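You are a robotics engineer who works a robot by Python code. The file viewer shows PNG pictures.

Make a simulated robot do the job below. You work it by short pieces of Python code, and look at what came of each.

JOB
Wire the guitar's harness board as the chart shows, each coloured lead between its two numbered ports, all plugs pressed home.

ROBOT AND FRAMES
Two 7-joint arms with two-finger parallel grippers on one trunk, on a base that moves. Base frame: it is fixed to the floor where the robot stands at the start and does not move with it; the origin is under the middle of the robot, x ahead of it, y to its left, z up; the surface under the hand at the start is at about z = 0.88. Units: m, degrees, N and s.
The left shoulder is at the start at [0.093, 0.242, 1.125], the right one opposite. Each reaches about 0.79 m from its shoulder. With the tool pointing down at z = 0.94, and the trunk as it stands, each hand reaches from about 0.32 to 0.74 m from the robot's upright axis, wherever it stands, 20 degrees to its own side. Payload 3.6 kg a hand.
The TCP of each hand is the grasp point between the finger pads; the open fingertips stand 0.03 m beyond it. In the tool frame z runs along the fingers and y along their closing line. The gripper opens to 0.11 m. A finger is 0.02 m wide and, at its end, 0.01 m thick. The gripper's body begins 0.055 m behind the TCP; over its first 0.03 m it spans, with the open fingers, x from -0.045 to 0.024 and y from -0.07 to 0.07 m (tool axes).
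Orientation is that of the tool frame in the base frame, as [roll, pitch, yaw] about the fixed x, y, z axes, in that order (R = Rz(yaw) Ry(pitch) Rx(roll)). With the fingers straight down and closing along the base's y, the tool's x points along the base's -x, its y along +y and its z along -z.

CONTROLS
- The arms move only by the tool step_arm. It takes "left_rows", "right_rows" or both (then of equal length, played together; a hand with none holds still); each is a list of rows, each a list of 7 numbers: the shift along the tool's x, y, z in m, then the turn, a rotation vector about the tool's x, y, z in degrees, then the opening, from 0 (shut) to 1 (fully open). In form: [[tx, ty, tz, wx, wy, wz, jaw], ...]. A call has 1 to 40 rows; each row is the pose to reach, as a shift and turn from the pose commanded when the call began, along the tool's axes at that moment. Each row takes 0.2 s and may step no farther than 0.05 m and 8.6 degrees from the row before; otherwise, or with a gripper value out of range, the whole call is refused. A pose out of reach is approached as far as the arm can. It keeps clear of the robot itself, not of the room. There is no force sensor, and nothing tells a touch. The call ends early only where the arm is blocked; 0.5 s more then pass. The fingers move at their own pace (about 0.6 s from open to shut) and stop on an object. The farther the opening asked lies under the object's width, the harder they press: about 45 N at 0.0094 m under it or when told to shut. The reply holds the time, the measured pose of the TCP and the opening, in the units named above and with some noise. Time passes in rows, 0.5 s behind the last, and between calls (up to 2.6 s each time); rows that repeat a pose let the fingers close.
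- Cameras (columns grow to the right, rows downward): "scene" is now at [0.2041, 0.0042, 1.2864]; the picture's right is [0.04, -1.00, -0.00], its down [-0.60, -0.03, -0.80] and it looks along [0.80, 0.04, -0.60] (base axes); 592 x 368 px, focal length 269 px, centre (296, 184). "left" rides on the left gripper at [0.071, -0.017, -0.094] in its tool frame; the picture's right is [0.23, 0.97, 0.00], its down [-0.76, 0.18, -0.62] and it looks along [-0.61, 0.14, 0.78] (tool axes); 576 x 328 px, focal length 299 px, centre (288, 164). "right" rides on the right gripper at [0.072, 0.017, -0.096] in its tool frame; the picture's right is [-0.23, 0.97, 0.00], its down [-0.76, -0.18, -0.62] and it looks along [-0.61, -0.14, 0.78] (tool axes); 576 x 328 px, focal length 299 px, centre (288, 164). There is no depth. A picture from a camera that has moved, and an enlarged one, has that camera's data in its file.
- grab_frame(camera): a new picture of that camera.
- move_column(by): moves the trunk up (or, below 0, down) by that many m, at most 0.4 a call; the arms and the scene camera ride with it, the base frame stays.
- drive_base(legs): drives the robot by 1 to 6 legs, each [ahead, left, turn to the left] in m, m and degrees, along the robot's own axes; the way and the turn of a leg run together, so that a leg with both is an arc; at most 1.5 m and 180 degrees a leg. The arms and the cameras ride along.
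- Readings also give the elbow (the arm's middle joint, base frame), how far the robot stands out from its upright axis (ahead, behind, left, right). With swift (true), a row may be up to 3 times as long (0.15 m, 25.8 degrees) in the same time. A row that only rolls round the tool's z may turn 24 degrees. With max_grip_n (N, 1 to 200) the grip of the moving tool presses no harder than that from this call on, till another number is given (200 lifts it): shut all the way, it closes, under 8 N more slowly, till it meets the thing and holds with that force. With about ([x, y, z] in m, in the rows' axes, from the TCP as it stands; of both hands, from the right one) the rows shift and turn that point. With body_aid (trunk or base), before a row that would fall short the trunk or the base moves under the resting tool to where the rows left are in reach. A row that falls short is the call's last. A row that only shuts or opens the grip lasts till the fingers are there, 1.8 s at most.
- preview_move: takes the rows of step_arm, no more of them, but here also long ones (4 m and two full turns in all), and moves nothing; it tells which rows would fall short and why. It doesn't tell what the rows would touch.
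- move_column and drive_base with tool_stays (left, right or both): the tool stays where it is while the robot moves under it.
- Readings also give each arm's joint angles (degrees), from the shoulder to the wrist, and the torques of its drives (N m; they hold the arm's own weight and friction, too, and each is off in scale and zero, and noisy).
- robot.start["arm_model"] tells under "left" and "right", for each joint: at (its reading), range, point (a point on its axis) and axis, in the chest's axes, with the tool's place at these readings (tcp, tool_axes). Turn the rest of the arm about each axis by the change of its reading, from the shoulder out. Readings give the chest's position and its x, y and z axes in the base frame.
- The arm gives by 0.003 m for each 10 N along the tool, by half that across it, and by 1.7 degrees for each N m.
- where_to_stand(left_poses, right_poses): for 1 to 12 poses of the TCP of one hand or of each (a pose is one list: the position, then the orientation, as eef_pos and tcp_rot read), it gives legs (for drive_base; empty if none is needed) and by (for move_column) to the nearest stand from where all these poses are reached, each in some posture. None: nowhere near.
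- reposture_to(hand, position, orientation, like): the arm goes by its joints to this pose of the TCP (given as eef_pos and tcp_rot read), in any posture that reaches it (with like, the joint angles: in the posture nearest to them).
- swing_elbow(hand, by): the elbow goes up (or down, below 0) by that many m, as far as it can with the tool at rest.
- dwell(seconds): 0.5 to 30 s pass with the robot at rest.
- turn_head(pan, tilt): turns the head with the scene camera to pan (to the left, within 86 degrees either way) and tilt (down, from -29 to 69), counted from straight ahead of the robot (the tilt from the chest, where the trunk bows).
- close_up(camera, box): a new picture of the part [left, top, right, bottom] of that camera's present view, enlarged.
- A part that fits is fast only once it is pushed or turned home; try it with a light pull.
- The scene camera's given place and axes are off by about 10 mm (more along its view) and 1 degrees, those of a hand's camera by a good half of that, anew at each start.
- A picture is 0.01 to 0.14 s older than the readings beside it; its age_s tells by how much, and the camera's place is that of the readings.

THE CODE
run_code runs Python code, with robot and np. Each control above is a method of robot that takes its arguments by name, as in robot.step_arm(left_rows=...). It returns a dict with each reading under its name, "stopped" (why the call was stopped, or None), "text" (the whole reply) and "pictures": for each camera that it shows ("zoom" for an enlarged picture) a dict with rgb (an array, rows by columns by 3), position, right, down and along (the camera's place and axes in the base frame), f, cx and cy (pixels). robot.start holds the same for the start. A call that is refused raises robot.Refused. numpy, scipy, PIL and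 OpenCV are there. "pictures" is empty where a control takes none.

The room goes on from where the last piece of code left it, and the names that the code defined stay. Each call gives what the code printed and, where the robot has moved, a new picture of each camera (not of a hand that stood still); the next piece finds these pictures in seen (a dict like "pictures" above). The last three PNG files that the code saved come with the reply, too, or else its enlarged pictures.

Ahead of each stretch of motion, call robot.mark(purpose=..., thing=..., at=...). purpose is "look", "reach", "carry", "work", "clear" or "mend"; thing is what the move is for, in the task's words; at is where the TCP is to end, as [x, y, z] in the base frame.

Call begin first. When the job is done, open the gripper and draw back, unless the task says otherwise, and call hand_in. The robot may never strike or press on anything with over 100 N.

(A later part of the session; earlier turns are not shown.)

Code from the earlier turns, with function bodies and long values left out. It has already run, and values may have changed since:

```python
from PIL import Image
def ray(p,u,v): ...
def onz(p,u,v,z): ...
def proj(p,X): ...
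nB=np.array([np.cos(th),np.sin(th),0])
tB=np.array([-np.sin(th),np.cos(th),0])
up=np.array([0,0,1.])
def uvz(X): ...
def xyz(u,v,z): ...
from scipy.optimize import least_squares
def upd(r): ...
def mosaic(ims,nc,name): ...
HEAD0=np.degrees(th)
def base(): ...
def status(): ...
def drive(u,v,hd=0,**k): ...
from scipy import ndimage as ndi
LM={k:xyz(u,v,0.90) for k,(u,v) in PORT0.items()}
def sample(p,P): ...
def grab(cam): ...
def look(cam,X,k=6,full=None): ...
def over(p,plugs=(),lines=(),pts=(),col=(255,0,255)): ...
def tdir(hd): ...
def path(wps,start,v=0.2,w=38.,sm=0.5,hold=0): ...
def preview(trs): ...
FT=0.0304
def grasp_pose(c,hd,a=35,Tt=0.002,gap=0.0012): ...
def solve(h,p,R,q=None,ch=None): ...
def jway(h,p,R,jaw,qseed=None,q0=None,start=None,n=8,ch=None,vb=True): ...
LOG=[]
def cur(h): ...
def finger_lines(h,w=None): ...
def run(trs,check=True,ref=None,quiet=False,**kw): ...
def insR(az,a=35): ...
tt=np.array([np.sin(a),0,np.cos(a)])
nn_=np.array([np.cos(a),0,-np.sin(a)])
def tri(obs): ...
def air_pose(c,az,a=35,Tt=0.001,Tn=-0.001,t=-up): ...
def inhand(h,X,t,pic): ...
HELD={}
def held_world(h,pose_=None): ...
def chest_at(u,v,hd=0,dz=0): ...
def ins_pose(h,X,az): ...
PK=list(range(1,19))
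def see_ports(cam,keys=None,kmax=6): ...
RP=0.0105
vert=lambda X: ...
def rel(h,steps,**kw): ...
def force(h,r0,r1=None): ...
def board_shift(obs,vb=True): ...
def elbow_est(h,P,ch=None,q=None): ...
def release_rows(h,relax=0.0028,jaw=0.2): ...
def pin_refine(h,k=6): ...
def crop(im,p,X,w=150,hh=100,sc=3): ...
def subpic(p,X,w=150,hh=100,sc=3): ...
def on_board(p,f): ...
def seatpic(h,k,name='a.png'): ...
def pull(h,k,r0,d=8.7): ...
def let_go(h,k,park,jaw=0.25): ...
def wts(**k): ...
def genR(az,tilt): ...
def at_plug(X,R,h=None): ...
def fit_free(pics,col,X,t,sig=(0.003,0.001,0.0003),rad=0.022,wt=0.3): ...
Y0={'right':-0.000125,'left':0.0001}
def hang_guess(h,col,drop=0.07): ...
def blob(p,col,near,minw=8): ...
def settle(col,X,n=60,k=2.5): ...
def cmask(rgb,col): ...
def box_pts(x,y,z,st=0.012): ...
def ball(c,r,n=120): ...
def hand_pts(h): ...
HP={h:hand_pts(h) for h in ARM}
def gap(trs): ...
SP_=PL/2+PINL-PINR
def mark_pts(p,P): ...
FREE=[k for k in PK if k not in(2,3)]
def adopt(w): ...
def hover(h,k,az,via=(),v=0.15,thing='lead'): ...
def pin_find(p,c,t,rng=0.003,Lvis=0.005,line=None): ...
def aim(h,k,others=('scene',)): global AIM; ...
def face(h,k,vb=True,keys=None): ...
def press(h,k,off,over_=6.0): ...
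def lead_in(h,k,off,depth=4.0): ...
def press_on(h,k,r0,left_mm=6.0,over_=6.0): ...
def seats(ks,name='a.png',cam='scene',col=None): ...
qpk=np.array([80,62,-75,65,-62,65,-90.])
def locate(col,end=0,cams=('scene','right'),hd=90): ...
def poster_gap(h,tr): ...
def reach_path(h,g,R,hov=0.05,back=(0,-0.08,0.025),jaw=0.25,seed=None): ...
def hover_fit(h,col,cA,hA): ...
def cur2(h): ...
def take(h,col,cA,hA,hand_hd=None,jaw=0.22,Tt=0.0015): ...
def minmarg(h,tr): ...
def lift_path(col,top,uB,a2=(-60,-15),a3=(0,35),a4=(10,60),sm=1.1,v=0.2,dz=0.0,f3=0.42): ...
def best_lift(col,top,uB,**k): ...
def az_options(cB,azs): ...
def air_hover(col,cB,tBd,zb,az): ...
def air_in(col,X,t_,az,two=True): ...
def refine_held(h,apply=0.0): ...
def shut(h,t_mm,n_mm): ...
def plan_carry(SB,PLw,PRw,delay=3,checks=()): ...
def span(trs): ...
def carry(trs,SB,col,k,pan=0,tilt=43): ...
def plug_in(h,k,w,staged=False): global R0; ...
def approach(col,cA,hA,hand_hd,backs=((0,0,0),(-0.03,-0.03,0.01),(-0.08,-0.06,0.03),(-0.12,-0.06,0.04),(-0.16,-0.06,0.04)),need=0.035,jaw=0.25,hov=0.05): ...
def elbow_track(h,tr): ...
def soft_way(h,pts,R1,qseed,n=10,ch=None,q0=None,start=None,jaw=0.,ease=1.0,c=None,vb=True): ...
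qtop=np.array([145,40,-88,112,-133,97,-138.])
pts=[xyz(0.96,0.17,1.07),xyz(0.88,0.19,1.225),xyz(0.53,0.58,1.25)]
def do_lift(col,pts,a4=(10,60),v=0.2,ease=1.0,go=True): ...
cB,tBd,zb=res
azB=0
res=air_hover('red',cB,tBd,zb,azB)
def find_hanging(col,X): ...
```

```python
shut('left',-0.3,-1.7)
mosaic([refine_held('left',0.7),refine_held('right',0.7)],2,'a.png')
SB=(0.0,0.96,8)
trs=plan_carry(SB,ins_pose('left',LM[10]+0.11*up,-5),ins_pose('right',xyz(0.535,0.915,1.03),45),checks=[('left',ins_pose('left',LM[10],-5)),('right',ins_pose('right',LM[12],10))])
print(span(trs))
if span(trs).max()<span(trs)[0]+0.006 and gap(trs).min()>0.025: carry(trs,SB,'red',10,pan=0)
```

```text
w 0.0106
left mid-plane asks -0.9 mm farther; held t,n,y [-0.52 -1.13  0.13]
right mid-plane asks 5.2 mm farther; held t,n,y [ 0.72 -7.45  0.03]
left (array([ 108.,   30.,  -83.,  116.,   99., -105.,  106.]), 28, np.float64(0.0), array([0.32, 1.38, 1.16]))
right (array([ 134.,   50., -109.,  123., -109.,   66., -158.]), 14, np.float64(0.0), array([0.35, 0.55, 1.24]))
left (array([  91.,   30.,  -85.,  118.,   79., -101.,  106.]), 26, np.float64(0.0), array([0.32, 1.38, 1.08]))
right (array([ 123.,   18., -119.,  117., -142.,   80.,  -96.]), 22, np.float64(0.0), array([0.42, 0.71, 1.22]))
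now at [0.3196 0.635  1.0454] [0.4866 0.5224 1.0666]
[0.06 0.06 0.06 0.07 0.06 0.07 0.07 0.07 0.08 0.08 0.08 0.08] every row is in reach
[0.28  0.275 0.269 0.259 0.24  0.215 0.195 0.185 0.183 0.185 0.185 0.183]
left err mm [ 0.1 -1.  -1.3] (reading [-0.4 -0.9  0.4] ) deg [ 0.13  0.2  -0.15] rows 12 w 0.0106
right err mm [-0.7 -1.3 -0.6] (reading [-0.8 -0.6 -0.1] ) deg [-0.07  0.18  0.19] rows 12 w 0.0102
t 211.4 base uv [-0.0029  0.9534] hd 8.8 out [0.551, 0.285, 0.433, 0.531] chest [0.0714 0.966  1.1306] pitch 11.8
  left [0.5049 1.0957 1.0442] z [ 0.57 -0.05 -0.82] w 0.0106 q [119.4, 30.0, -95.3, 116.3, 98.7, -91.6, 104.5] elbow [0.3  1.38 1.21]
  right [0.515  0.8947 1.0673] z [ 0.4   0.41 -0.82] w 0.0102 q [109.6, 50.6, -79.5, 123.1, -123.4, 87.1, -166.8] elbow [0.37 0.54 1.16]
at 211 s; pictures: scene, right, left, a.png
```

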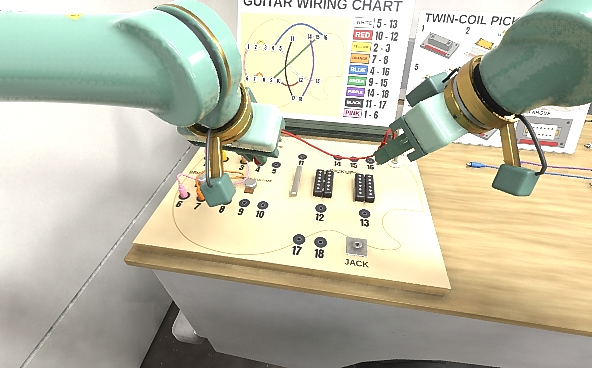

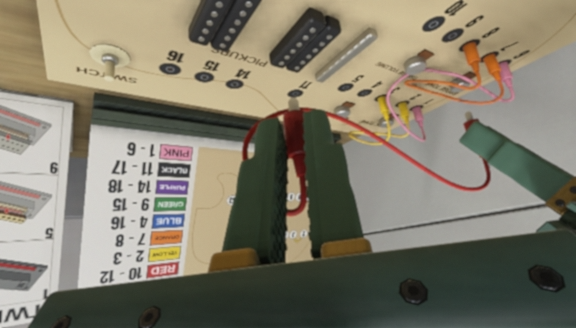

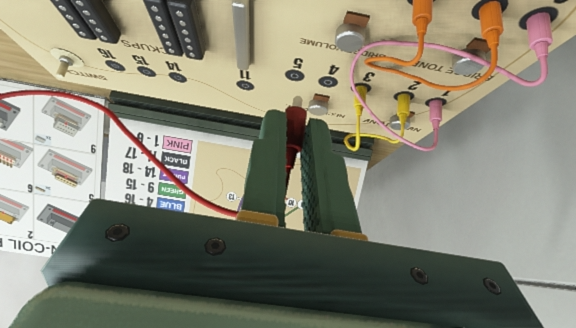

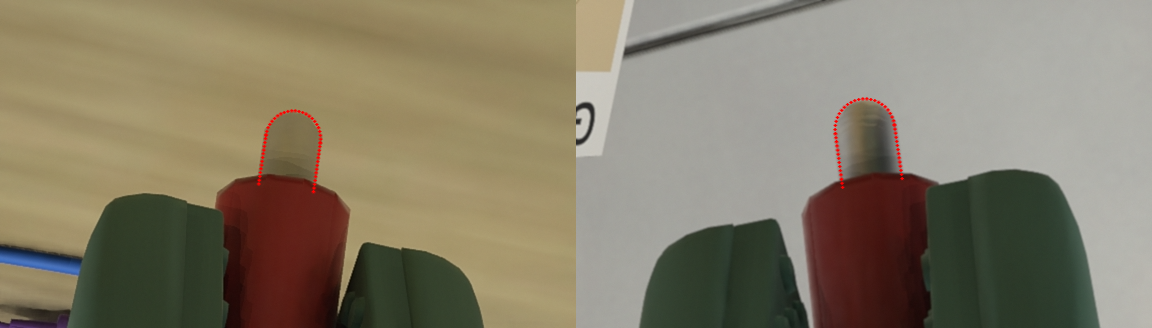

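```python
def side_check(h,cam='scene',name='b.png'):
    c,t=held_world(h); z=look(cam,c,6); sc=2; sp=subpic(z,c,288,164,2)
    mosaic([over(sp,[(c,t)],finger_lines(h)),sp['rgb']],2,name); return sp
sp=side_check('right')
hover('left',10,-5,thing='red lead'); o=aim('left',10,('right','scene'))
```

```text
gap 0.08
left err mm [-0.4 -2.7  1.1] (reading [ 0.5 -2.5  1.2] ) deg [-0.04 -0.15 -0.02] rows 7 w 0.0106
ports [10, 11, 12, 14, 15, 16] shift [ 0.97 -0.4   0.57] [ 0.03 -0.03 -0.07] rms 0.35
own camera: face [-1.36 -2.15 19.91] pin off the model by [-0.06 -0.03 -0.1 ] mid-plane: farther by 0.02
right : face [-1.2  -2.14 19.83] farther by 0.18, miss 0.09 mm, angle 55 ports [4, 10, 11, 14, 15, 16]
scene : face [-0.84 -2.12 19.62] farther by 0.59, miss -0.20 mm, angle 21 ports [9, 11, 12, 13, 14, 15, 17, 18]
at 213 s; pictures: scene, left, b.png, a.png
```

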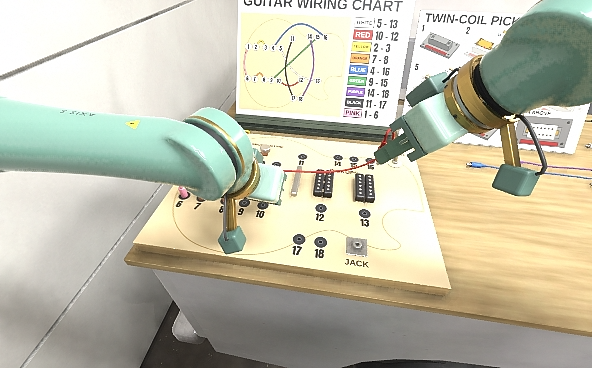

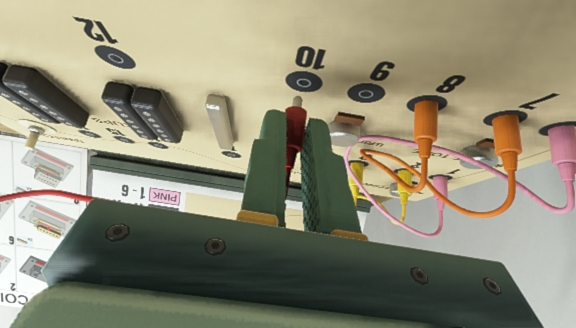

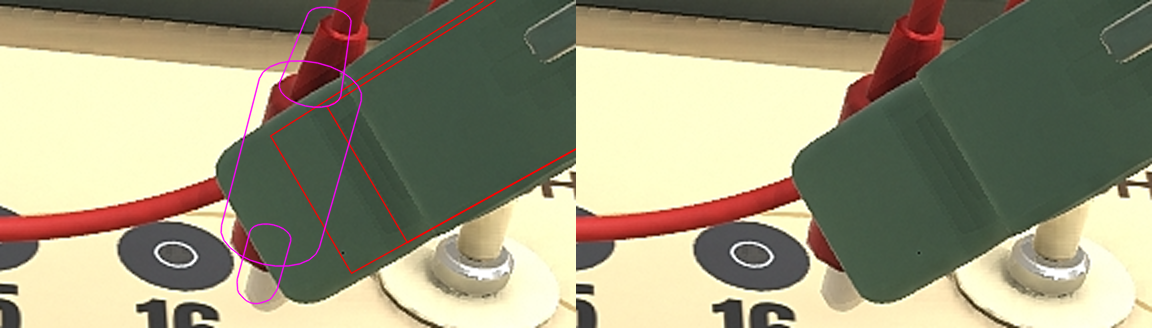

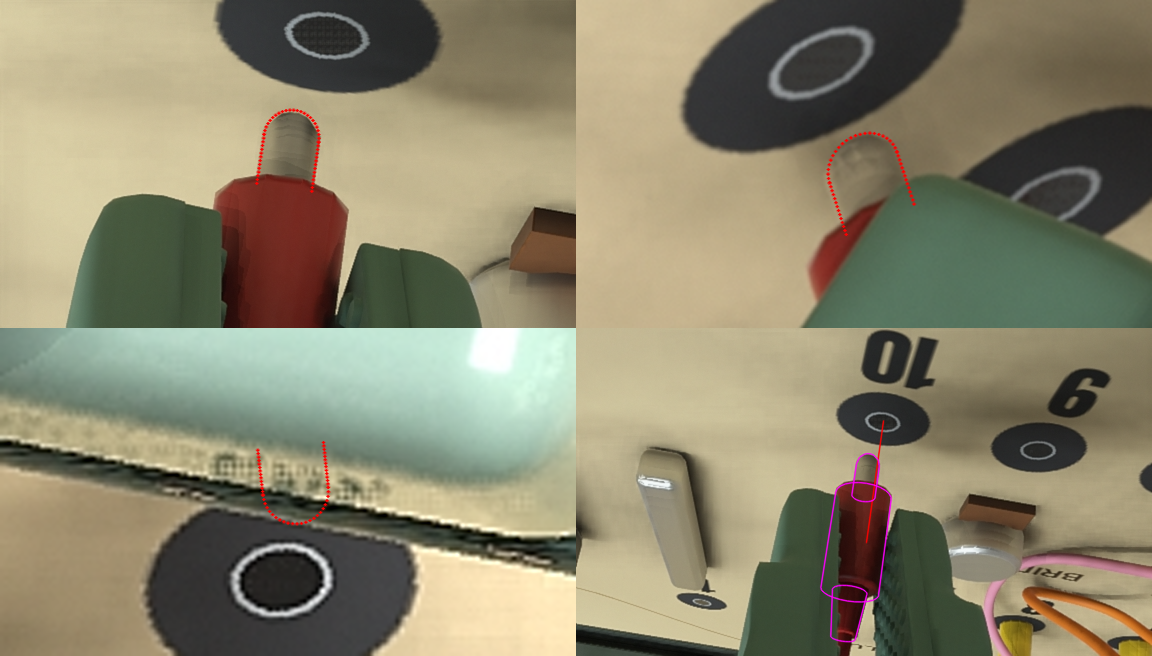

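```python
HELD['right']=(HELD['right'][0]+0.001*nn_-0.0004*tt+[0,0.00012,0],tt.copy())
def neighbours(h,ks,name='b.png'):
    f=board_shift(see_ports(h,FREE),False); ims=[]
    for k in ks:
        X=f(LM[k])+0.011*up; D=np.linalg.norm(X-grab(h)['position']); z=look(h,X+0.002*up,float(np.clip(D/0.042,2,6))); ims.append(over(z,[(X,-up)],col=(0,255,255))[:,138:438])
    mosaic(ims,4,name)
ok=plug_in('left',10,{'right':2,'mid':1}); print(ok)
neighbours('left',[8,7])
park=(xyz(0.55,1.17,1.11),insR(-8,38)); print(elbow_est('left',park),gap({'left':[park],'right':[ins_pose('right',LM[12]+0.02*up,10)]}))
if ok: FREE.remove(10); let_go('left',10,park,0.3)
```

```text
held t,n,y [-0.35 -1.18  0.11]
offset [-1.25 -2.14 19.85]
pressed: face [ 0.7  -0.43  0.14] force [ -0.5  -0.2 -11.9] w 0.0106
pulled: face [-0.4   0.37  0.78] force [ 0.1  0.7 10.2]
True
(array([ 109.,   38.,  -74.,  107.,  103., -101.,   83.]), 37, np.float64(0.0), array([0.28, 1.42, 1.17])) [0.1]
left err mm [ 1.1 -0.7 -0.6] (reading [ 1.5 -1.1 -0.3] ) deg [0.07 0.04 0.09] rows 9 w 0.033
at 219 s; pictures: scene, left, a.png, b.png
```

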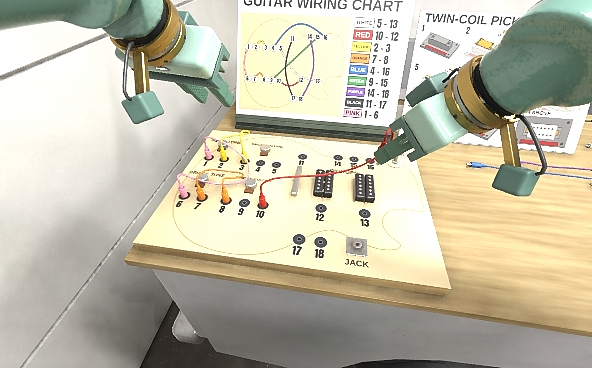

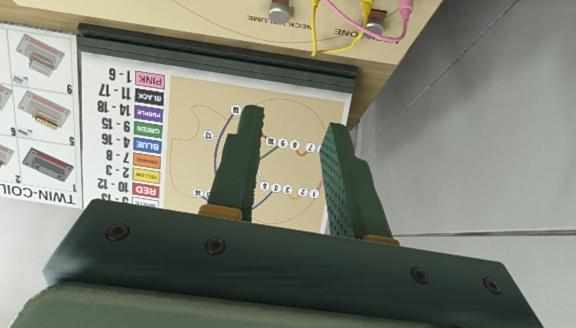

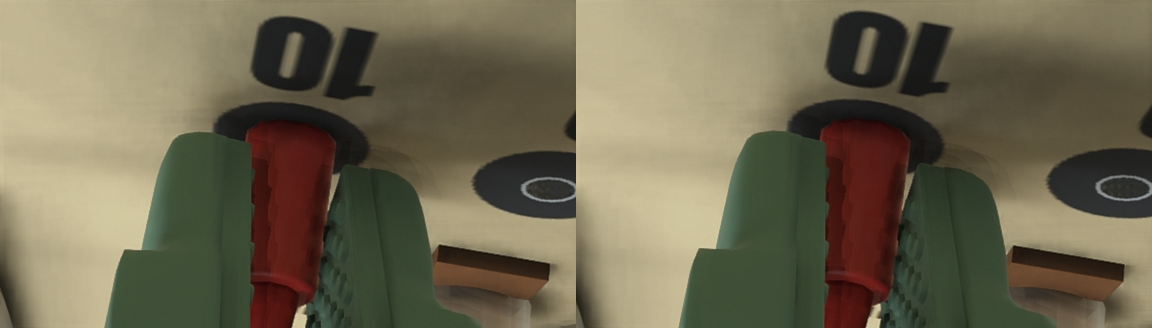

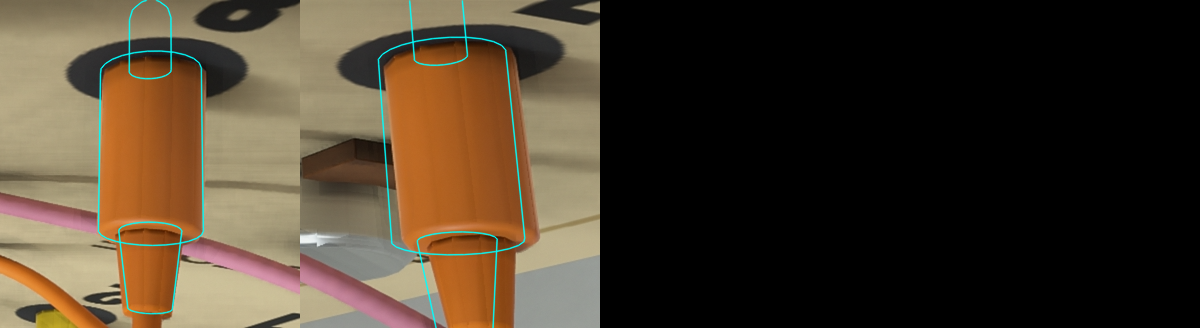

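```python
hover('right',12,10,via=[ins_pose('right',xyz(0.565,0.975,0.965),18)],thing='red lead'); o=aim('right',12,('scene',))
```

```text
gap 0.09
right err mm [-1.2  0.6  0.6] (reading [-1.3 -1.3  3. ] ) deg [ 0.07 -0.13  0.01] rows 9 w 0.0102
ports [4, 5, 13, 16] shift [ 1.08 -0.18 -0.22] [0.06 0.1  0.1 ] rms 0.41
own camera: face [-2.1   0.52 20.6 ] pin off the model by [-0.05  0.04 -0.08] mid-plane: farther by 3.27
scene : face [-5.32  0.33 22.31] farther by -3.66, miss -0.40 mm, angle 19 ports [4, 5, 9, 17]
at 222 s; pictures: scene, right, a.png
```

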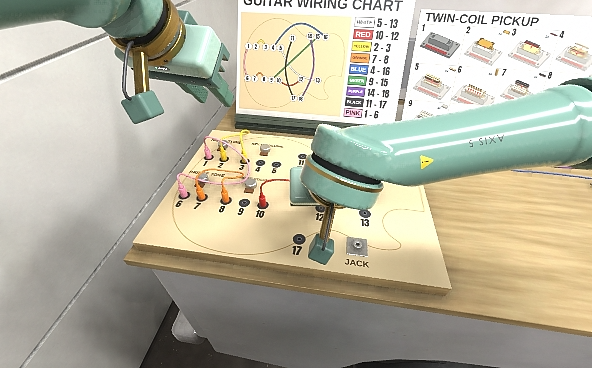

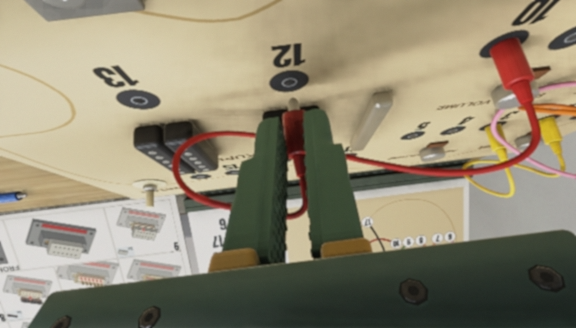

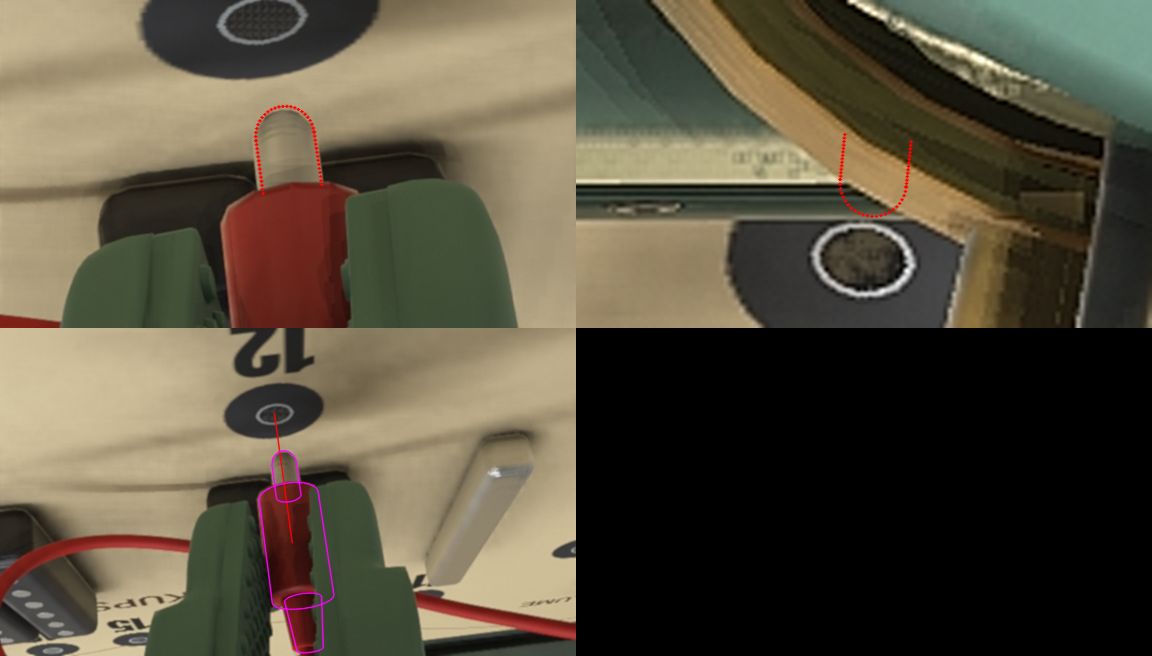

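```python
def det_port(p,X,win=0.03,tol=0.005,res=0.0002,dbg=None,minf=0.4):
    c=np.zeros(2); an=np.linspace(0,2*np.pi,120,endpoint=False); Dv=np.stack([np.cos(an),np.sin(an)],1)
    for it,half in enumerate([0.005,0.002,0.0015]):
        rs=np.arange(RP-half-0.0015,RP+half+0.0015,0.0001); Q=c+Dv[:,None]*rs[None,:,None]
        im,ok=sample(p,X+Q[...,0:1]*nB+Q[...,1:2]*tB); im=ndi.gaussian_filter1d(im.astype(float),1.5,axis=1); gr=im.mean(-1); w=12
        inn=np.stack([gr[:,i-w:i-3].mean(1) for i in range(w,len(rs)-w)],1); out=np.stack([gr[:,i+3:i+w].mean(1) for i in range(w,len(rs)-w)],1); sc=out-inn; pts=[]
        for a in range(len(an)):
            if not ok[a].all(): continue
            i=int(np.argmax(sc[a])); j=i+w; ci=im[a,j-w:j-3].mean(0); co=im[a,j+3:j+w].mean(0)
            if sc[a,i]<22 or out[a,i]<1.6*inn[a,i] or np.ptp(ci)>22 or not(co[0]>=co[1]-3>=co[2]-3 and co[1]>0.78*co[0] and co[2]>0.5*co[0]): continue
            mid=(inn[a,i]+out[a,i])/2; seg=gr[a,j-6:j+7]; k=np.nonzero((seg[:-1]<mid)&(seg[1:]>=mid))[0]
            if len(k): k=k[0]; pts.append(c+Dv[a]*(rs[j-6+k]+0.0001*(mid-seg[k])/(seg[k+1]-seg[k])))
        if len(pts)<minf*len(an): return None
        pts=np.array(pts)
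        s=least_squares(lambda x:np.r_[np.linalg.norm(pts-x[:2],axis=1)-x[2],(x[2]-RP)*(3 if it==0 else 0.7)]/0.0002,np.r_[c,RP],loss='cauchy',x_scale=0.001); c=s.x[:2]; inl=np.abs(s.fun[:-1])<2
    if inl.sum()<minf*len(an) or np.linalg.norm(c)>max(tol,0.005) or abs(s.x[2]-RP)>0.0007: return None
    if dbg is not None: dbg.append(s.x[2]); DETN.append(inl.mean()*len(pts)/len(an))
    return proj(p,X+c[0]*nB+c[1]*tB)
DETN=[]
ob=see_ports('right',PK); f=board_shift(ob); print(np.round(DETN,2))
for k,z,d,rr in ob: print(k,round(rr*1e3,2),((proj(z,f(LM[k]))-d)*((LM[k]-z['position'])@z['along'])/z['f']*1e3).round(2))
DETN=[]; ob=see_ports('scene',PK); f=board_shift(ob); print(np.round(DETN,2))
for k,z,d,rr in ob: print(k,round(rr*1e3,2),((proj(z,f(LM[k]))-d)*((LM[k]-z['position'])@z['along'])/z['f']*1e3).round(2))
o=aim('right',12,())
```

```text
ports [3, 4, 5, 10, 12, 13, 15, 16] shift [ 1.04 -0.25 -0.13] [0.08 0.11 0.1 ] rms 0.51
[0.68 1.   1.   0.76 1.   1.   0.62 1.  ]
3 10.56 [-0.05 -0.  ]
4 10.34 [-0.01  0.02]
5 10.34 [-0.02  0.04]
10 10.49 [ 0.03 -0.04]
12 10.5 [ 0.02 -0.01]
13 10.47 [-0.05 -0.01]
15 10.18 [0.16 0.  ]
16 10.35 [-0.08  0.01]
ports [1, 2, 3, 4, 5, 6, 7, 8, 9, 10, 11, 12, 13, 17] shift [-0.73 -0.26 -0.26] [-0.   -0.04 -0.01] rms 0.56
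[0.76 0.76 0.68 1.   1.   0.77 0.76 0.76 1.   0.76 0.8  0.48 0.81 1.  ]
1 10.72 [-0.05 -0.02]
2 10.61 [ 0.01 -0.  ]
3 10.71 [0.04 0.03]
4 10.55 [0.01 0.  ]
5 10.54 [-0.   -0.01]
6 10.69 [0. 0.]
7 10.61 [ 0.01 -0.  ]
8 10.7 [-0.01  0.04]
9 10.56 [-0.03 -0.  ]
10 10.55 [-0.02 -0.  ]
11 10.51 [0.   0.04]
12 10.27 [ 0.22 -0.19]
13 10.57 [-0.11  0.06]
17 10.62 [-0.07  0.05]
ports [4, 5, 12, 13, 15, 16] shift [ 1.03 -0.2  -0.14] [0.07 0.11 0.09] rms 0.54
own camera: face [-2.03  0.55 20.55] pin off the model by [-0.05  0.04 -0.08] mid-plane: farther by 3.26
at 222 s; pictures: a.png
```

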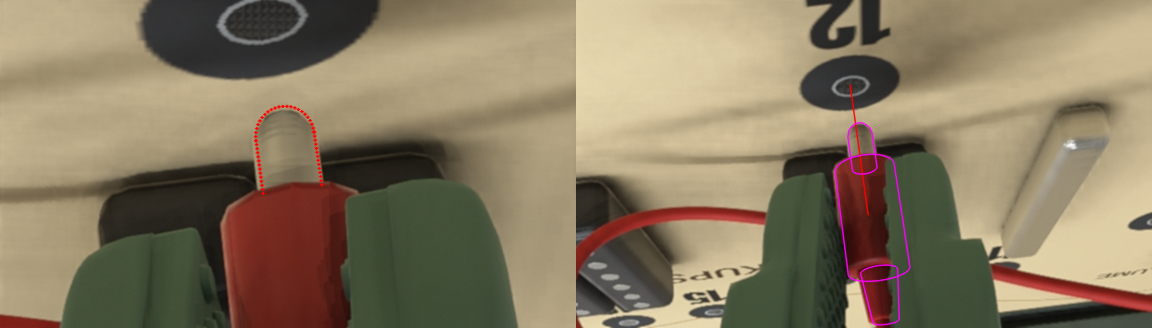

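```python
det_port.__defaults__=(0.03,0.005,0.0002,None,0.55)
EMPTY=list(FREE); FREE=list(PK)
ok=plug_in('right',12,{'mid':1,'own':5},staged=True); print(ok)
if ok:
    EMPTY.remove(12); let_go('right',12,(xyz(0.52,0.90,1.08),insR(15))); seats([10,12],'b.png')
```

```text
held t,n,y [ 0.66 -6.89  0.15]
offset [-1.55  0.58 20.3 ]
led in: face [0.31 0.17 6.94] (aim z 6.0) force [-2.8 -0.3 -2.9]
pressed: face [ 0.37  0.27 -0.05] force [ -2.5   1.7 -14.7] w 0.0102
pulled: face [ 0.42  0.29 -0.03] force [-2.1 -2.2  7.2]
True
right err mm [0.8 1.6 0.2] (reading [-0.5  1.6  1.4] ) deg [-0.04  0.4  -0.22] rows 8 w 0.027
at 227 s; pictures: scene, right, a.png, b.png
```

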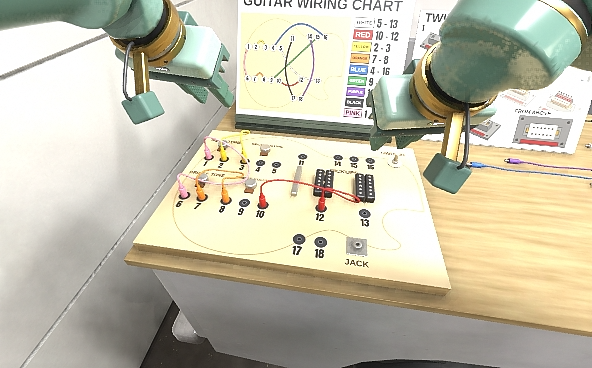

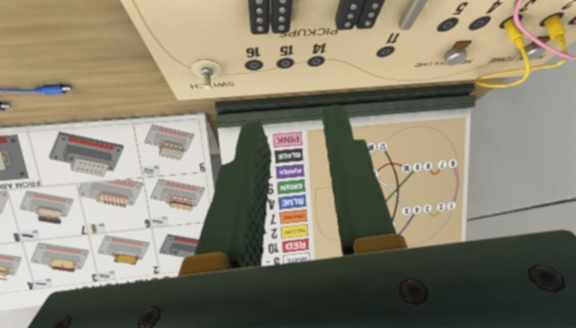

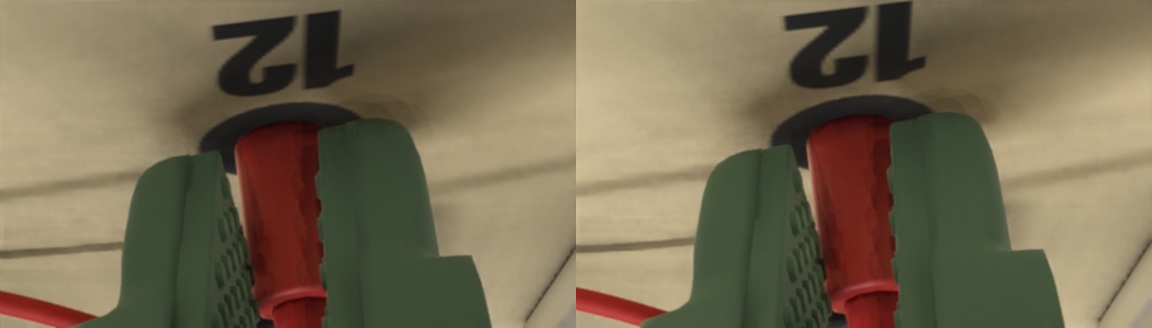

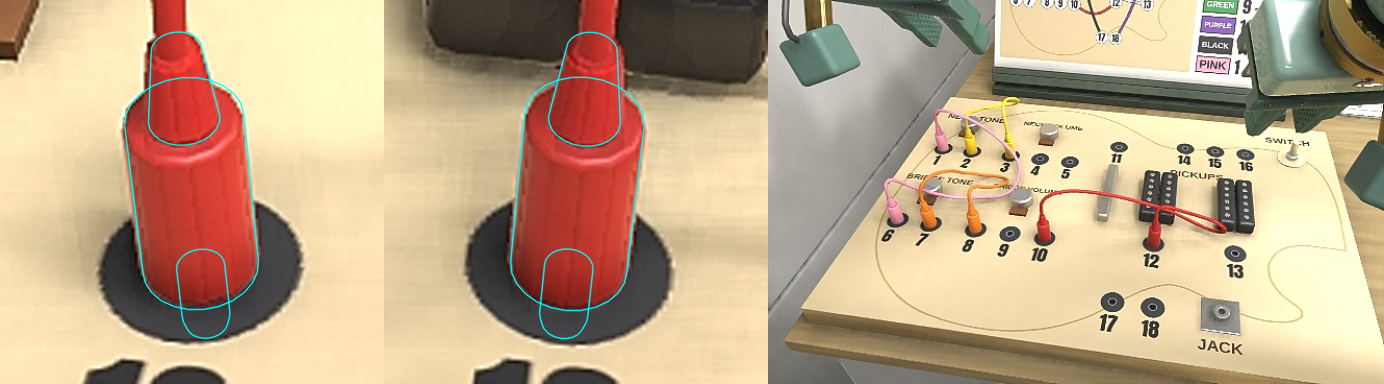

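```python
def kit_clear(tr):
    m=9
    for p,R,_ in tr:
        P=uvz(HP['right']@R.T+p); k=(P[:,0]<0.71)&(P[:,0]>0.39)&(P[:,1]<0.35)
        if k.any(): m=min(m,P[k,2].min())
    return m
def reach_path(h,g,R,hov=0.05,back=(0,-0.08,0.025),jaw=0.25,seed=None,bump=0.04):
    hv=g+hov*up; wp=jway(h,hv+xyz(*back),R,jaw,qseed=seed,vb=False); n=len(wp)
    wp=[(p+bump*np.sin(np.pi*(i+1)/n)*up,R_,j) for i,(p,R_,j) in enumerate(wp)]
    return path(wp+([(hv,R,jaw,0.15)] if np.any(back) else []),cur(h),v=0.22,w=41)
def approach(col,cA,hA,hand_hd,backs=((0,0,0),(-0.03,-0.02,0.01),(-0.06,-0.04,0.02),(-0.09,-0.06,0.03),(-0.13,-0.06,0.04),(-0.17,-0.06,0.04)),need=0.035,jaw=0.25,hov=0.05):
    g,R=grasp_pose(cA,hand_hd,gap=0.0015); end=poster_gap('right',[(g+hov*up,R,0)])[0]; print('pick posture',elbow_est('right',(g,R),q=qpk),'poster at the end',end)
    for back in backs:
        tr=reach_path('right',g,R,back=back,seed=qpk,jaw=jaw,hov=hov); pg=poster_gap('right',tr); low=min((HP['right']@t[1].T+t[0])[:,2].min() for t in tr)
        print(back,len(tr),'poster',pg.min(),'lowest',round(low,3),'over the kit',round(kit_clear(tr),3))
        if pg.min()>=min(need,end-0.001) and kit_clear(tr)>0.925 and low>0.905: break
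    else: print('no clear path'); return
    print('hands',gap({'right':tr}).min())
    robot.mark(purpose='reach',thing=col+' lead, left plug',at=list(g))
    if run({'right':tr}): return hover_fit('right',col,cA,hA)
SP=(0.11,0.24,42); print(elbow_est('right',grasp_pose(xyz(0.883,0.323,0.883),90),chest_at(*SP),qpk))
robot.mark(purpose='reach',thing='white lead',at=list(grasp_pose(xyz(0.883,0.323,0.883),90)[0]))
drive(*SP); upd(robot.turn_head(pan=-26,tilt=34)); status()
o=locate('white')
```

```text
(array([ 73.,  65., -67.,  57., -63.,  69., -97.]), 55, np.float64(0.0), array([0.63, 0.02, 1.06]))
t 233.2 base uv [0.1045 0.2428] hd 41.9 out [0.611, 0.306, 0.479, 0.487] chest [0.1624 0.2948 1.1291] pitch 11.8
  left [0.4534 0.727  1.1094] z [ 0.56  0.26 -0.79] w 0.033 q [120.5, 39.4, -88.8, 107.0, 103.7, -89.1, 80.6] elbow [0.08 0.78 1.21]
  right [0.575  0.4875 1.0814] z [ 0.38  0.42 -0.82] w 0.027 q [128.9, 40.5, -98.2, 122.1, -129.6, 94.1, -130.9] elbow [0.63 0.14 1.24]
scene [0.8815 0.3228 0.8825] 91.3
at 233 s; pictures: scene, right, left, a.png
```

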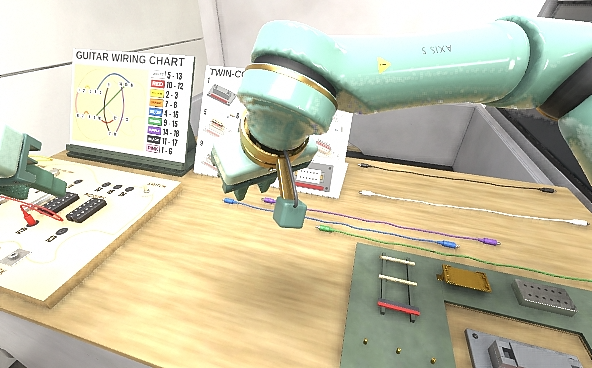

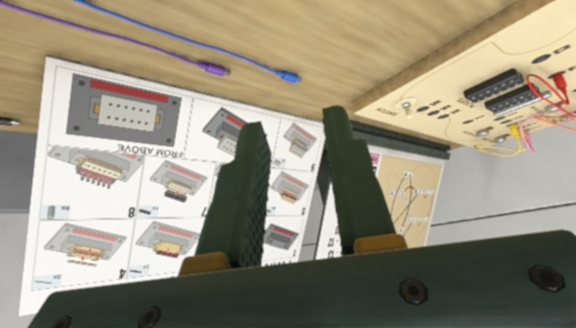

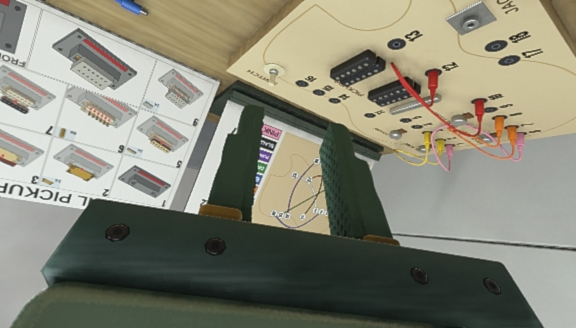

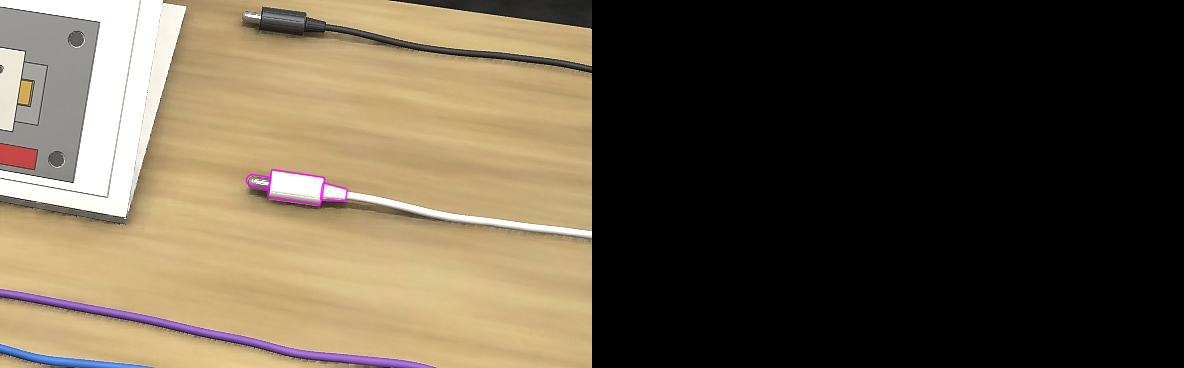

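```python
cA,hA=o[0]; res=approach('white',cA,hA,hA)
```

```text
pick posture (array([  74.,   64.,  -67.,   55.,  -63.,   72., -100.]), 53, np.float64(0.0), array([0.63, 0.02, 1.06])) poster at the end 0.059
(0, 0, 0) 21 poster 0.024 lowest 0.928 over the kit 1.091
(-0.03, -0.02, 0.01) 23 poster 0.057 lowest 0.928 over the kit 1.043
hands 0.14
right err mm [-1.2  1.4  2.9] (reading [-0.2 -1.2  2.7] ) deg [-0.15  0.21  0.11] rows 23 w 0.027
[0.8798 0.3264 0.8825] 93.04305135960425
at 238 s; pictures: scene, right, a.png
```

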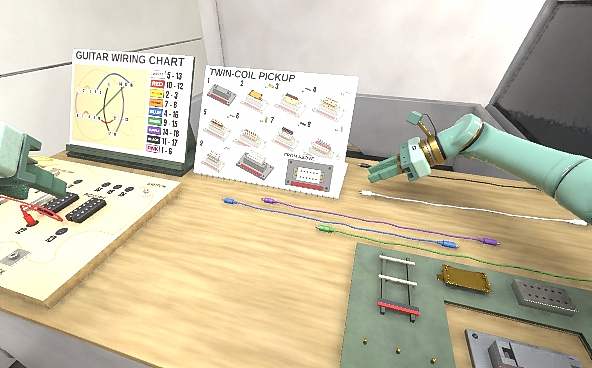

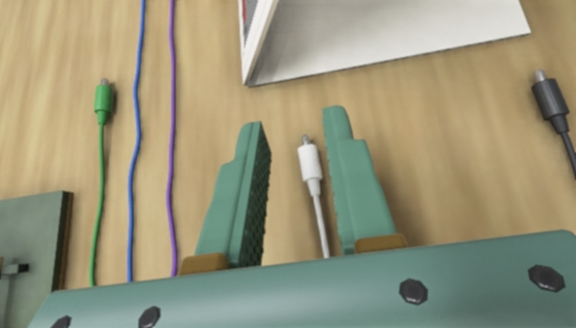

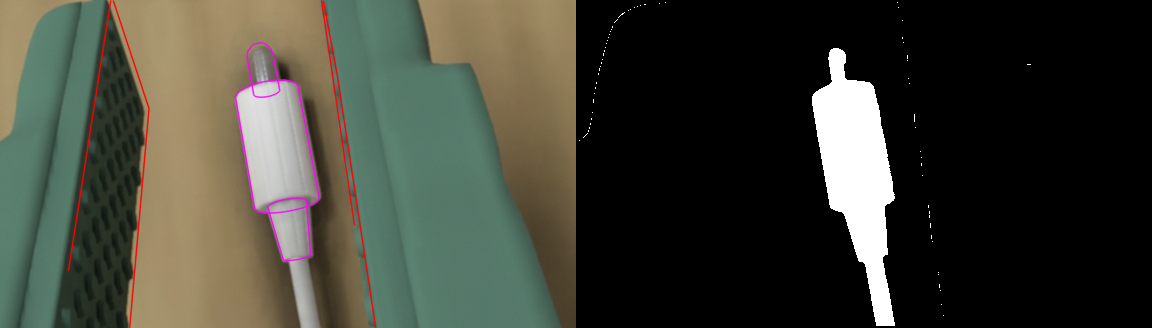

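```python
def take(h,col,cA,hA,hand_hd=None,jaw=0.22,Tt=0.0015,gp=0.0007):
    cA=cA.copy(); cA[2]=0.8831; g,R=grasp_pose(cA,hA if hand_hd is None else hand_hd,gap=gp,Tt=Tt); s=cur2(h)
    robot.mark(purpose='reach',thing=col+' lead, left plug',at=list(g))
    tr=path([(g,R,jaw)],s,v=0.09); tr+=[(g,R,0.0)]
    run({h:tr},ref={h:s}); HELD[h]=(np.array([0,0,FT])-Tt*tt-0.0045*nn_+[0,Y0[h],0],tt.copy())
    c,t=held_world(h); z=look(h,c+t*0.002,3.2); zs=look('scene',c,6); mosaic([over(z,[(c,t)]),zs['rgb']],2,'a.png'); print('force',force(h,LOG[-2]))
cA,hA=res; take('right','white',cA,hA)
pts=[xyz(0.87,0.24,1.10),xyz(0.80,0.21,1.335),xyz(0.55,0.53,1.365)]
for a4 in [(10,60),(15,68),(5,70),(20,75)]: do_lift('white',pts,a4,go=False)
```

```text
right err mm [ 0.6 -0.4  1.4] (reading [-0.1 -2.8  1.5] ) deg [ 0.03 -0.01  0.03] rows 7 w 0.0101
force [-1.3 -1.  -1.8]
top q [ 151.   30.  -81.   98. -129.  105. -151.] 19 0.0
29 margin 19 every row is in reach poster 0.056 hands 0.17 elbow v -0.07
top q [ 147.   35.  -79.  107. -132.   97. -146.] 23 0.0
29 margin 23 every row is in reach poster 0.056 hands 0.17 elbow v -0.08
top q [ 152.   30.  -84.  107. -140.  105. -139.] 18 0.0
29 margin 19 every row is in reach poster 0.056 hands 0.16 elbow v -0.07
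top q [ 144.   40.  -78.  113. -134.   87. -141.] 26 0.0
29 margin 26 every row is in reach poster 0.056 hands 0.18 elbow v -0.08
at 240 s; pictures: scene, right, a.png
```

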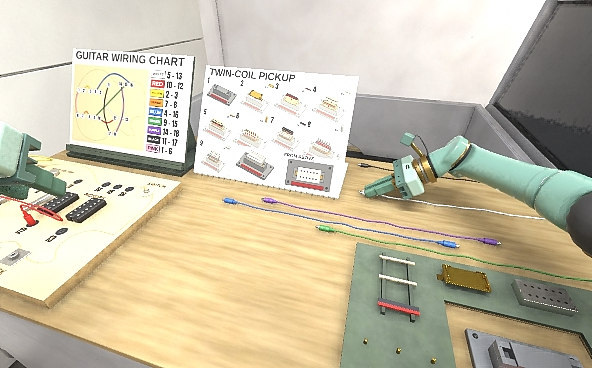

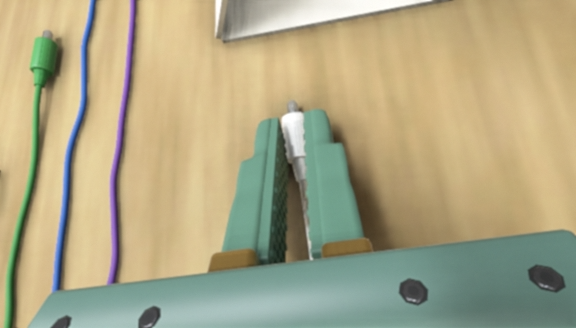

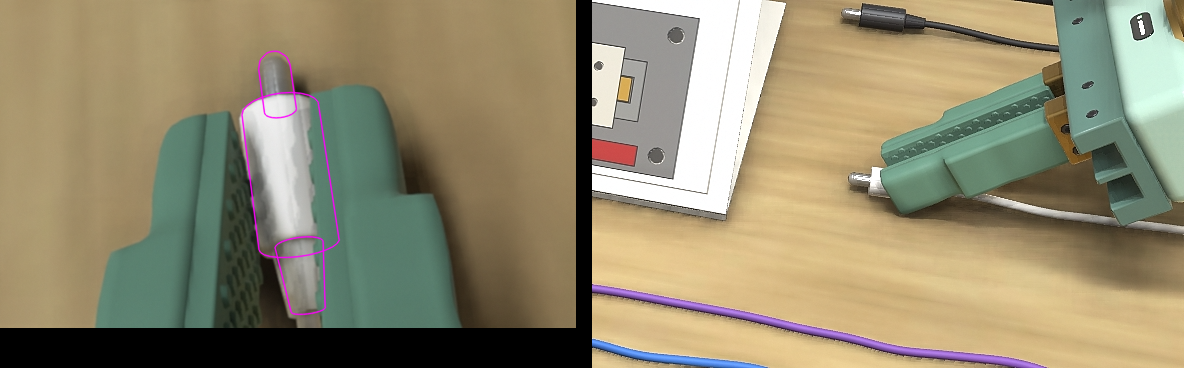

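```python
res=do_lift('white',pts,(13,64))
```

```text
top q [ 149.   33.  -79.  103. -130.  101. -149.] 21 0.0
29 margin 21 every row is in reach poster 0.056 hands 0.17 elbow v -0.07
right err mm [-1.   1.  -4.9] (reading [-0.9 -0.5 -4. ] ) deg [-0.36  0.17 -0.26] rows 29 w 0.0101
30 [[227. 241. 252. 265. 274. 282. 291. 299. 304. 310. 314. 319. 324. 328. 332. 335. 338. 340. 342. 344. 346. 348. 349. 351. 352. 354. 354. 354. 354. 354.]
 [164. 168. 173. 176. 177. 179. 181. 182. 183. 184. 185. 185. 186. 187. 188. 188. 188. 188. 189. 189. 189. 189. 189. 190. 189. 190. 190. 190. 190. 190.]]
hanging: by size [0.5708 0.5117 0.9591] by lead length [0.5655 0.5086 0.9652] [-0.0063  0.0454 -0.9989]
at 251 s; pictures: scene, right, a.png
```

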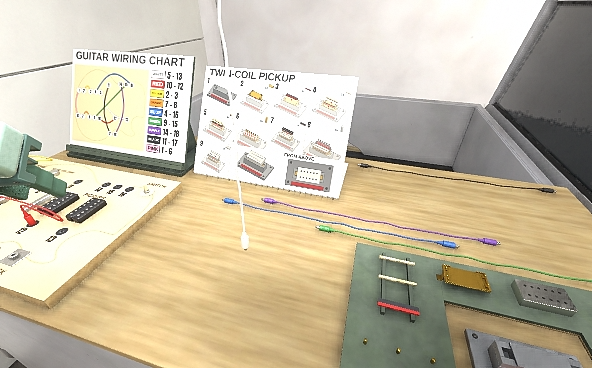

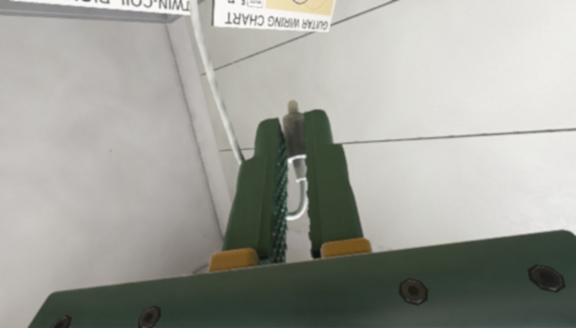

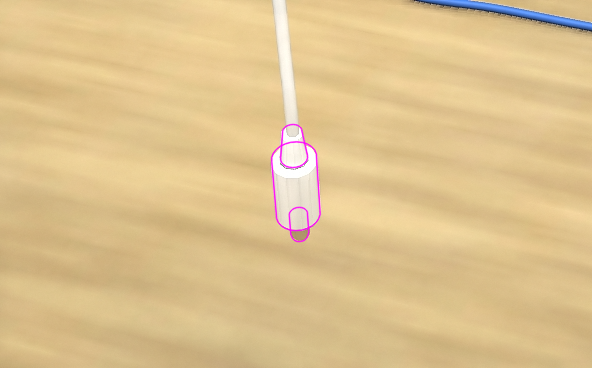

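```python
def air_hover2(col,cB,az):
    g,R=air_pose(cB,az,Tt=0.002,Tn=0.0); hv=g-0.05*tdir(az); s=cur('left')
    tr=path([(hv-0.03*tdir(az)+0.01*up,R,0.38),(hv,R,0.38)],s,v=0.2); print('gap',gap({'left':tr}).min(),elbow_est('left',(g,R)))
    robot.mark(purpose='reach',thing=col+' lead, free plug',at=list(g))
    return run({'left':tr})
def pin_tri(col,X,t):
    zs=look('scene',X,6); c,t=fit_free([zs],col,X,t,wt=2); o=zs['position']; d=(c-o)/np.linalg.norm(c-o); c=o+d*((X-o)@d)
    sp=subpic(zs,c+t*0.008,192,109,3); p1,P1=pin_find(sp,c,t,0.003,Lvis=0.003)
    zl=look('left',c+t*0.005,3.2); best_=None; o1,d1=ray(sp,*p1); X1=o1+d1*((c+t*SP_-o1)@d1)
    p2,P2=pin_find(zl,X1-t*SP_,t,0.008); Xp,e=tri([(sp,p1),(zl,p2)]); cc=Xp-t*SP_
    print('pin triangulated: plug at',uvz(cc),'miss mm',round(e[0]*2e3,1)); im=over(zl,[(cc,t)]); 
    mosaic([mark_pts(dict(rgb=im),P2),mark_pts(sp,P1)],2,'a.png'); return cc,t
cB,tBd,zb=res; azB=-12
air_hover2('white',cB,azB); cB,tBd=pin_tri('white',cB,tBd)
```

```text
gap 0.16 (array([ 98.,  12., -83., 100.,  90., -80.,  60.]), 35, np.float64(0.0), array([0.22, 0.72, 1.11]))
left err mm [ 1.  -0.9  0.4] (reading [ 1.9 -1.5  1.3] ) deg [ 0.1  -0.1  -0.11] rows 9 w 0.0418
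pin triangulated: plug at [0.5644 0.5012 0.968 ] miss mm 0.3
at 254 s; pictures: scene, left, a.png
```

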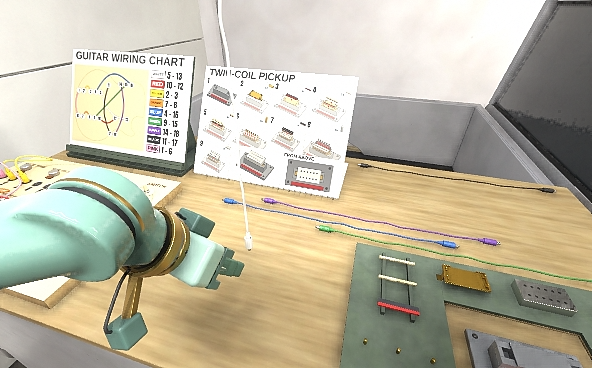

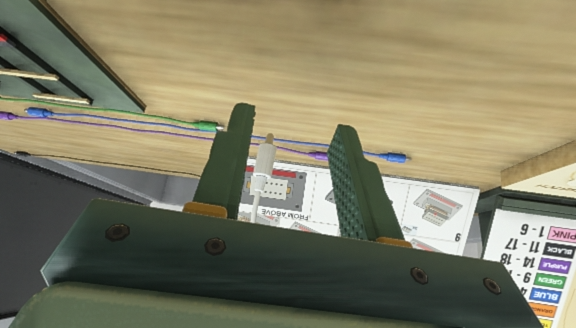

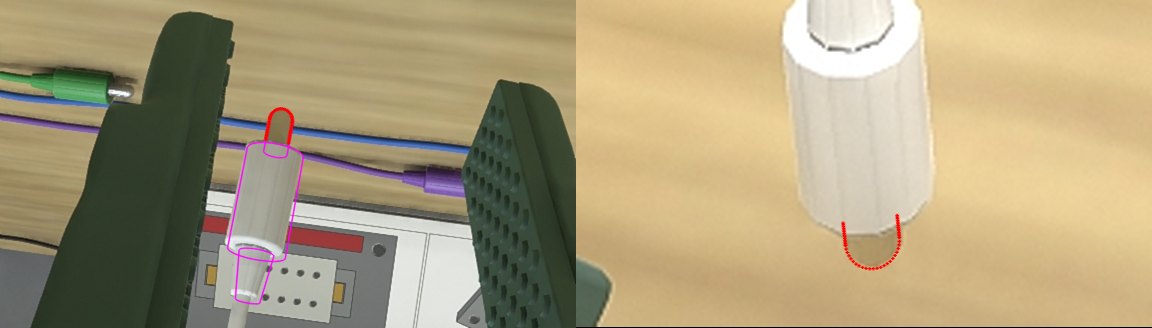

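```python
def air_in2(X,t,az):
    g,R=air_pose(X,az,Tt=0.0015,Tn=0.0); tr=path([(g,R,0.27)],cur('left'),v=0.1); run({'left':tr})
    pre=look('left',X,3.2); px,P=pin_find(pre,X,t,0.007); o,d=ray(pre,*px); X2=o+d*((X+t*SP_-o)@d)-t*SP_; hc=inhand('left',X2,t,pre)
    mosaic([over(pre,[(X2,t)],finger_lines('left')),over(look('scene',X,6),[(X2,t)],finger_lines('left'))],2,'a.png'); d=hc[0]-[0,0,FT]; return d@tt*1e3,d@nn_*1e3
tn=air_in2(cB,tBd,azB)
```

```text
left err mm [-0.3  0.6 -0. ] (reading [-0.2  1.9  1. ] ) deg [-0.06  0.09  0.16] rows 5 w 0.0297
left plug centre from fingertip t,n,y mm [-2.1 -1.2 -3.2] a 35.4 side 0.7
at 255 s; pictures: scene, left, a.png
```

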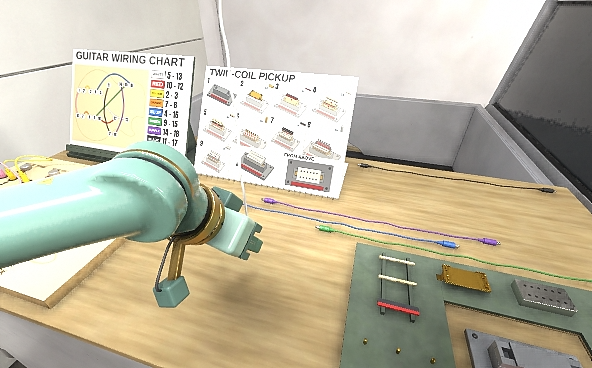

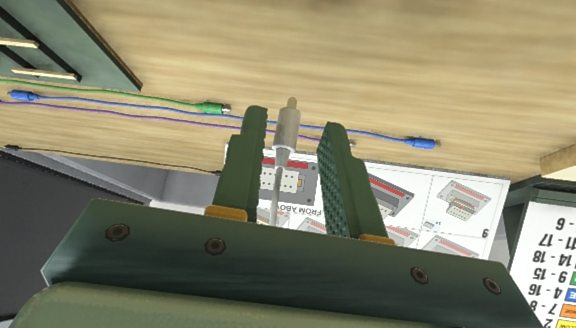

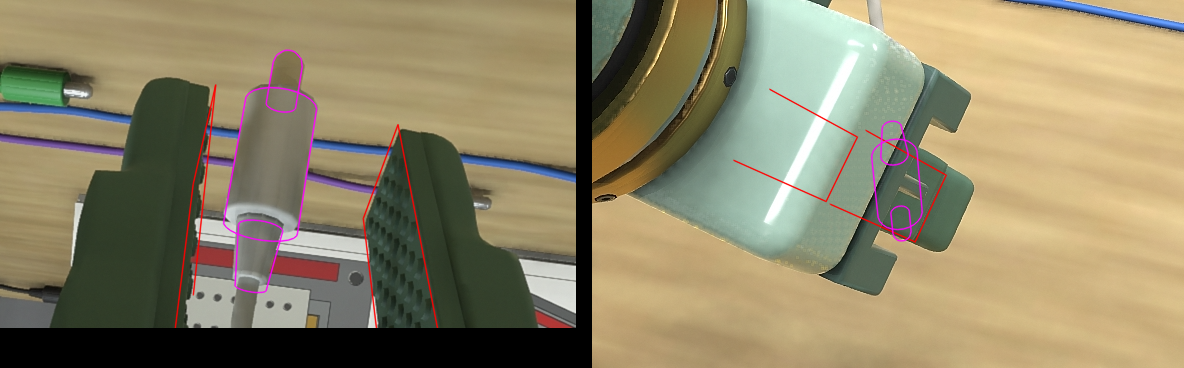

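```python
shut('left',tn[0],tn[1])
mosaic([refine_held('left',0.0),refine_held('right',0.7)],2,'a.png')
SB=(0.03,0.95,6)
trs=plan_carry(SB,ins_pose('left',LM[5]+0.16*up,-8),ins_pose('right',xyz(0.60,0.86,1.08),42),delay=1,checks=[('left',ins_pose('left',LM[5],-8)),('right',ins_pose('right',LM[13],10))])
print(span(trs))
if span(trs).max()<span(trs)[0]+0.006 and gap(trs).min()>0.025: carry(trs,SB,'white',5,pan=0,tilt=41)
```

```text
w 0.0101
left mid-plane asks 0.8 mm farther; held t,n,y [-2.47 -1.38 -0.01]
right mid-plane asks -1.5 mm farther; held t,n,y [-2.37 -3.78 -0.17]
left (array([ 108.,   28.,  -76.,   95.,  101., -102.,   84.]), 49, np.float64(0.0), array([0.37, 1.35, 1.17]))
right (array([ 138.,   49., -108.,  112.,  -99.,   69., -172.]), 0, np.float64(0.0004), array([0.36, 0.52, 1.25]))
left (array([ 88.,  29., -79.,  99.,  77., -91.,  83.]), 45, np.float64(0.0), array([0.37, 1.36, 1.06]))
right (array([ 124.,   27., -121.,  129., -147.,   81.,  -95.]), 15, np.float64(0.0), array([0.44, 0.63, 1.22]))
now at [0.5037 0.7173 1.0934] [0.6144 0.4834 1.1135]
[0.14 0.13 0.12 0.1  0.09 0.09 0.09 0.11 0.13 0.14 0.14 0.14] every row is in reach
[0.386 0.371 0.341 0.304 0.271 0.247 0.234 0.235 0.239 0.243 0.243 0.244]
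left err mm [-1.3 -1.6 -0.3] (reading [ 1.1 -1.5  1.2] ) deg [-0.08  0.05 -0.06] rows 12 w 0.0104
right err mm [ 1.5 -2.4 -0.3] (reading [ 0.4 -2.1  2.7] ) deg [ 0.18 -0.04  0.55] rows 12 w 0.0101
t 265.3 base uv [0.0379 0.9498] hd 5.9 out [0.638, 0.286, 0.426, 0.533] chest [0.1132 0.9576 1.1293] pitch 11.8
  left [0.6384 1.0947 1.0948] z [ 0.57 -0.08 -0.82] w 0.0104 q [119.1, 28.3, -90.5, 95.0, 104.1, -90.1, 82.4] elbow [0.37 1.35 1.21]
  right [0.5887 0.8391 1.1154] z [ 0.43  0.38 -0.82] w 0.0101 q [133.6, 50.5, -101.6, 112.5, -103.5, 74.6, -172.2] elbow [0.37 0.52 1.24]
at 265 s; pictures: scene, right, left, a.png
```

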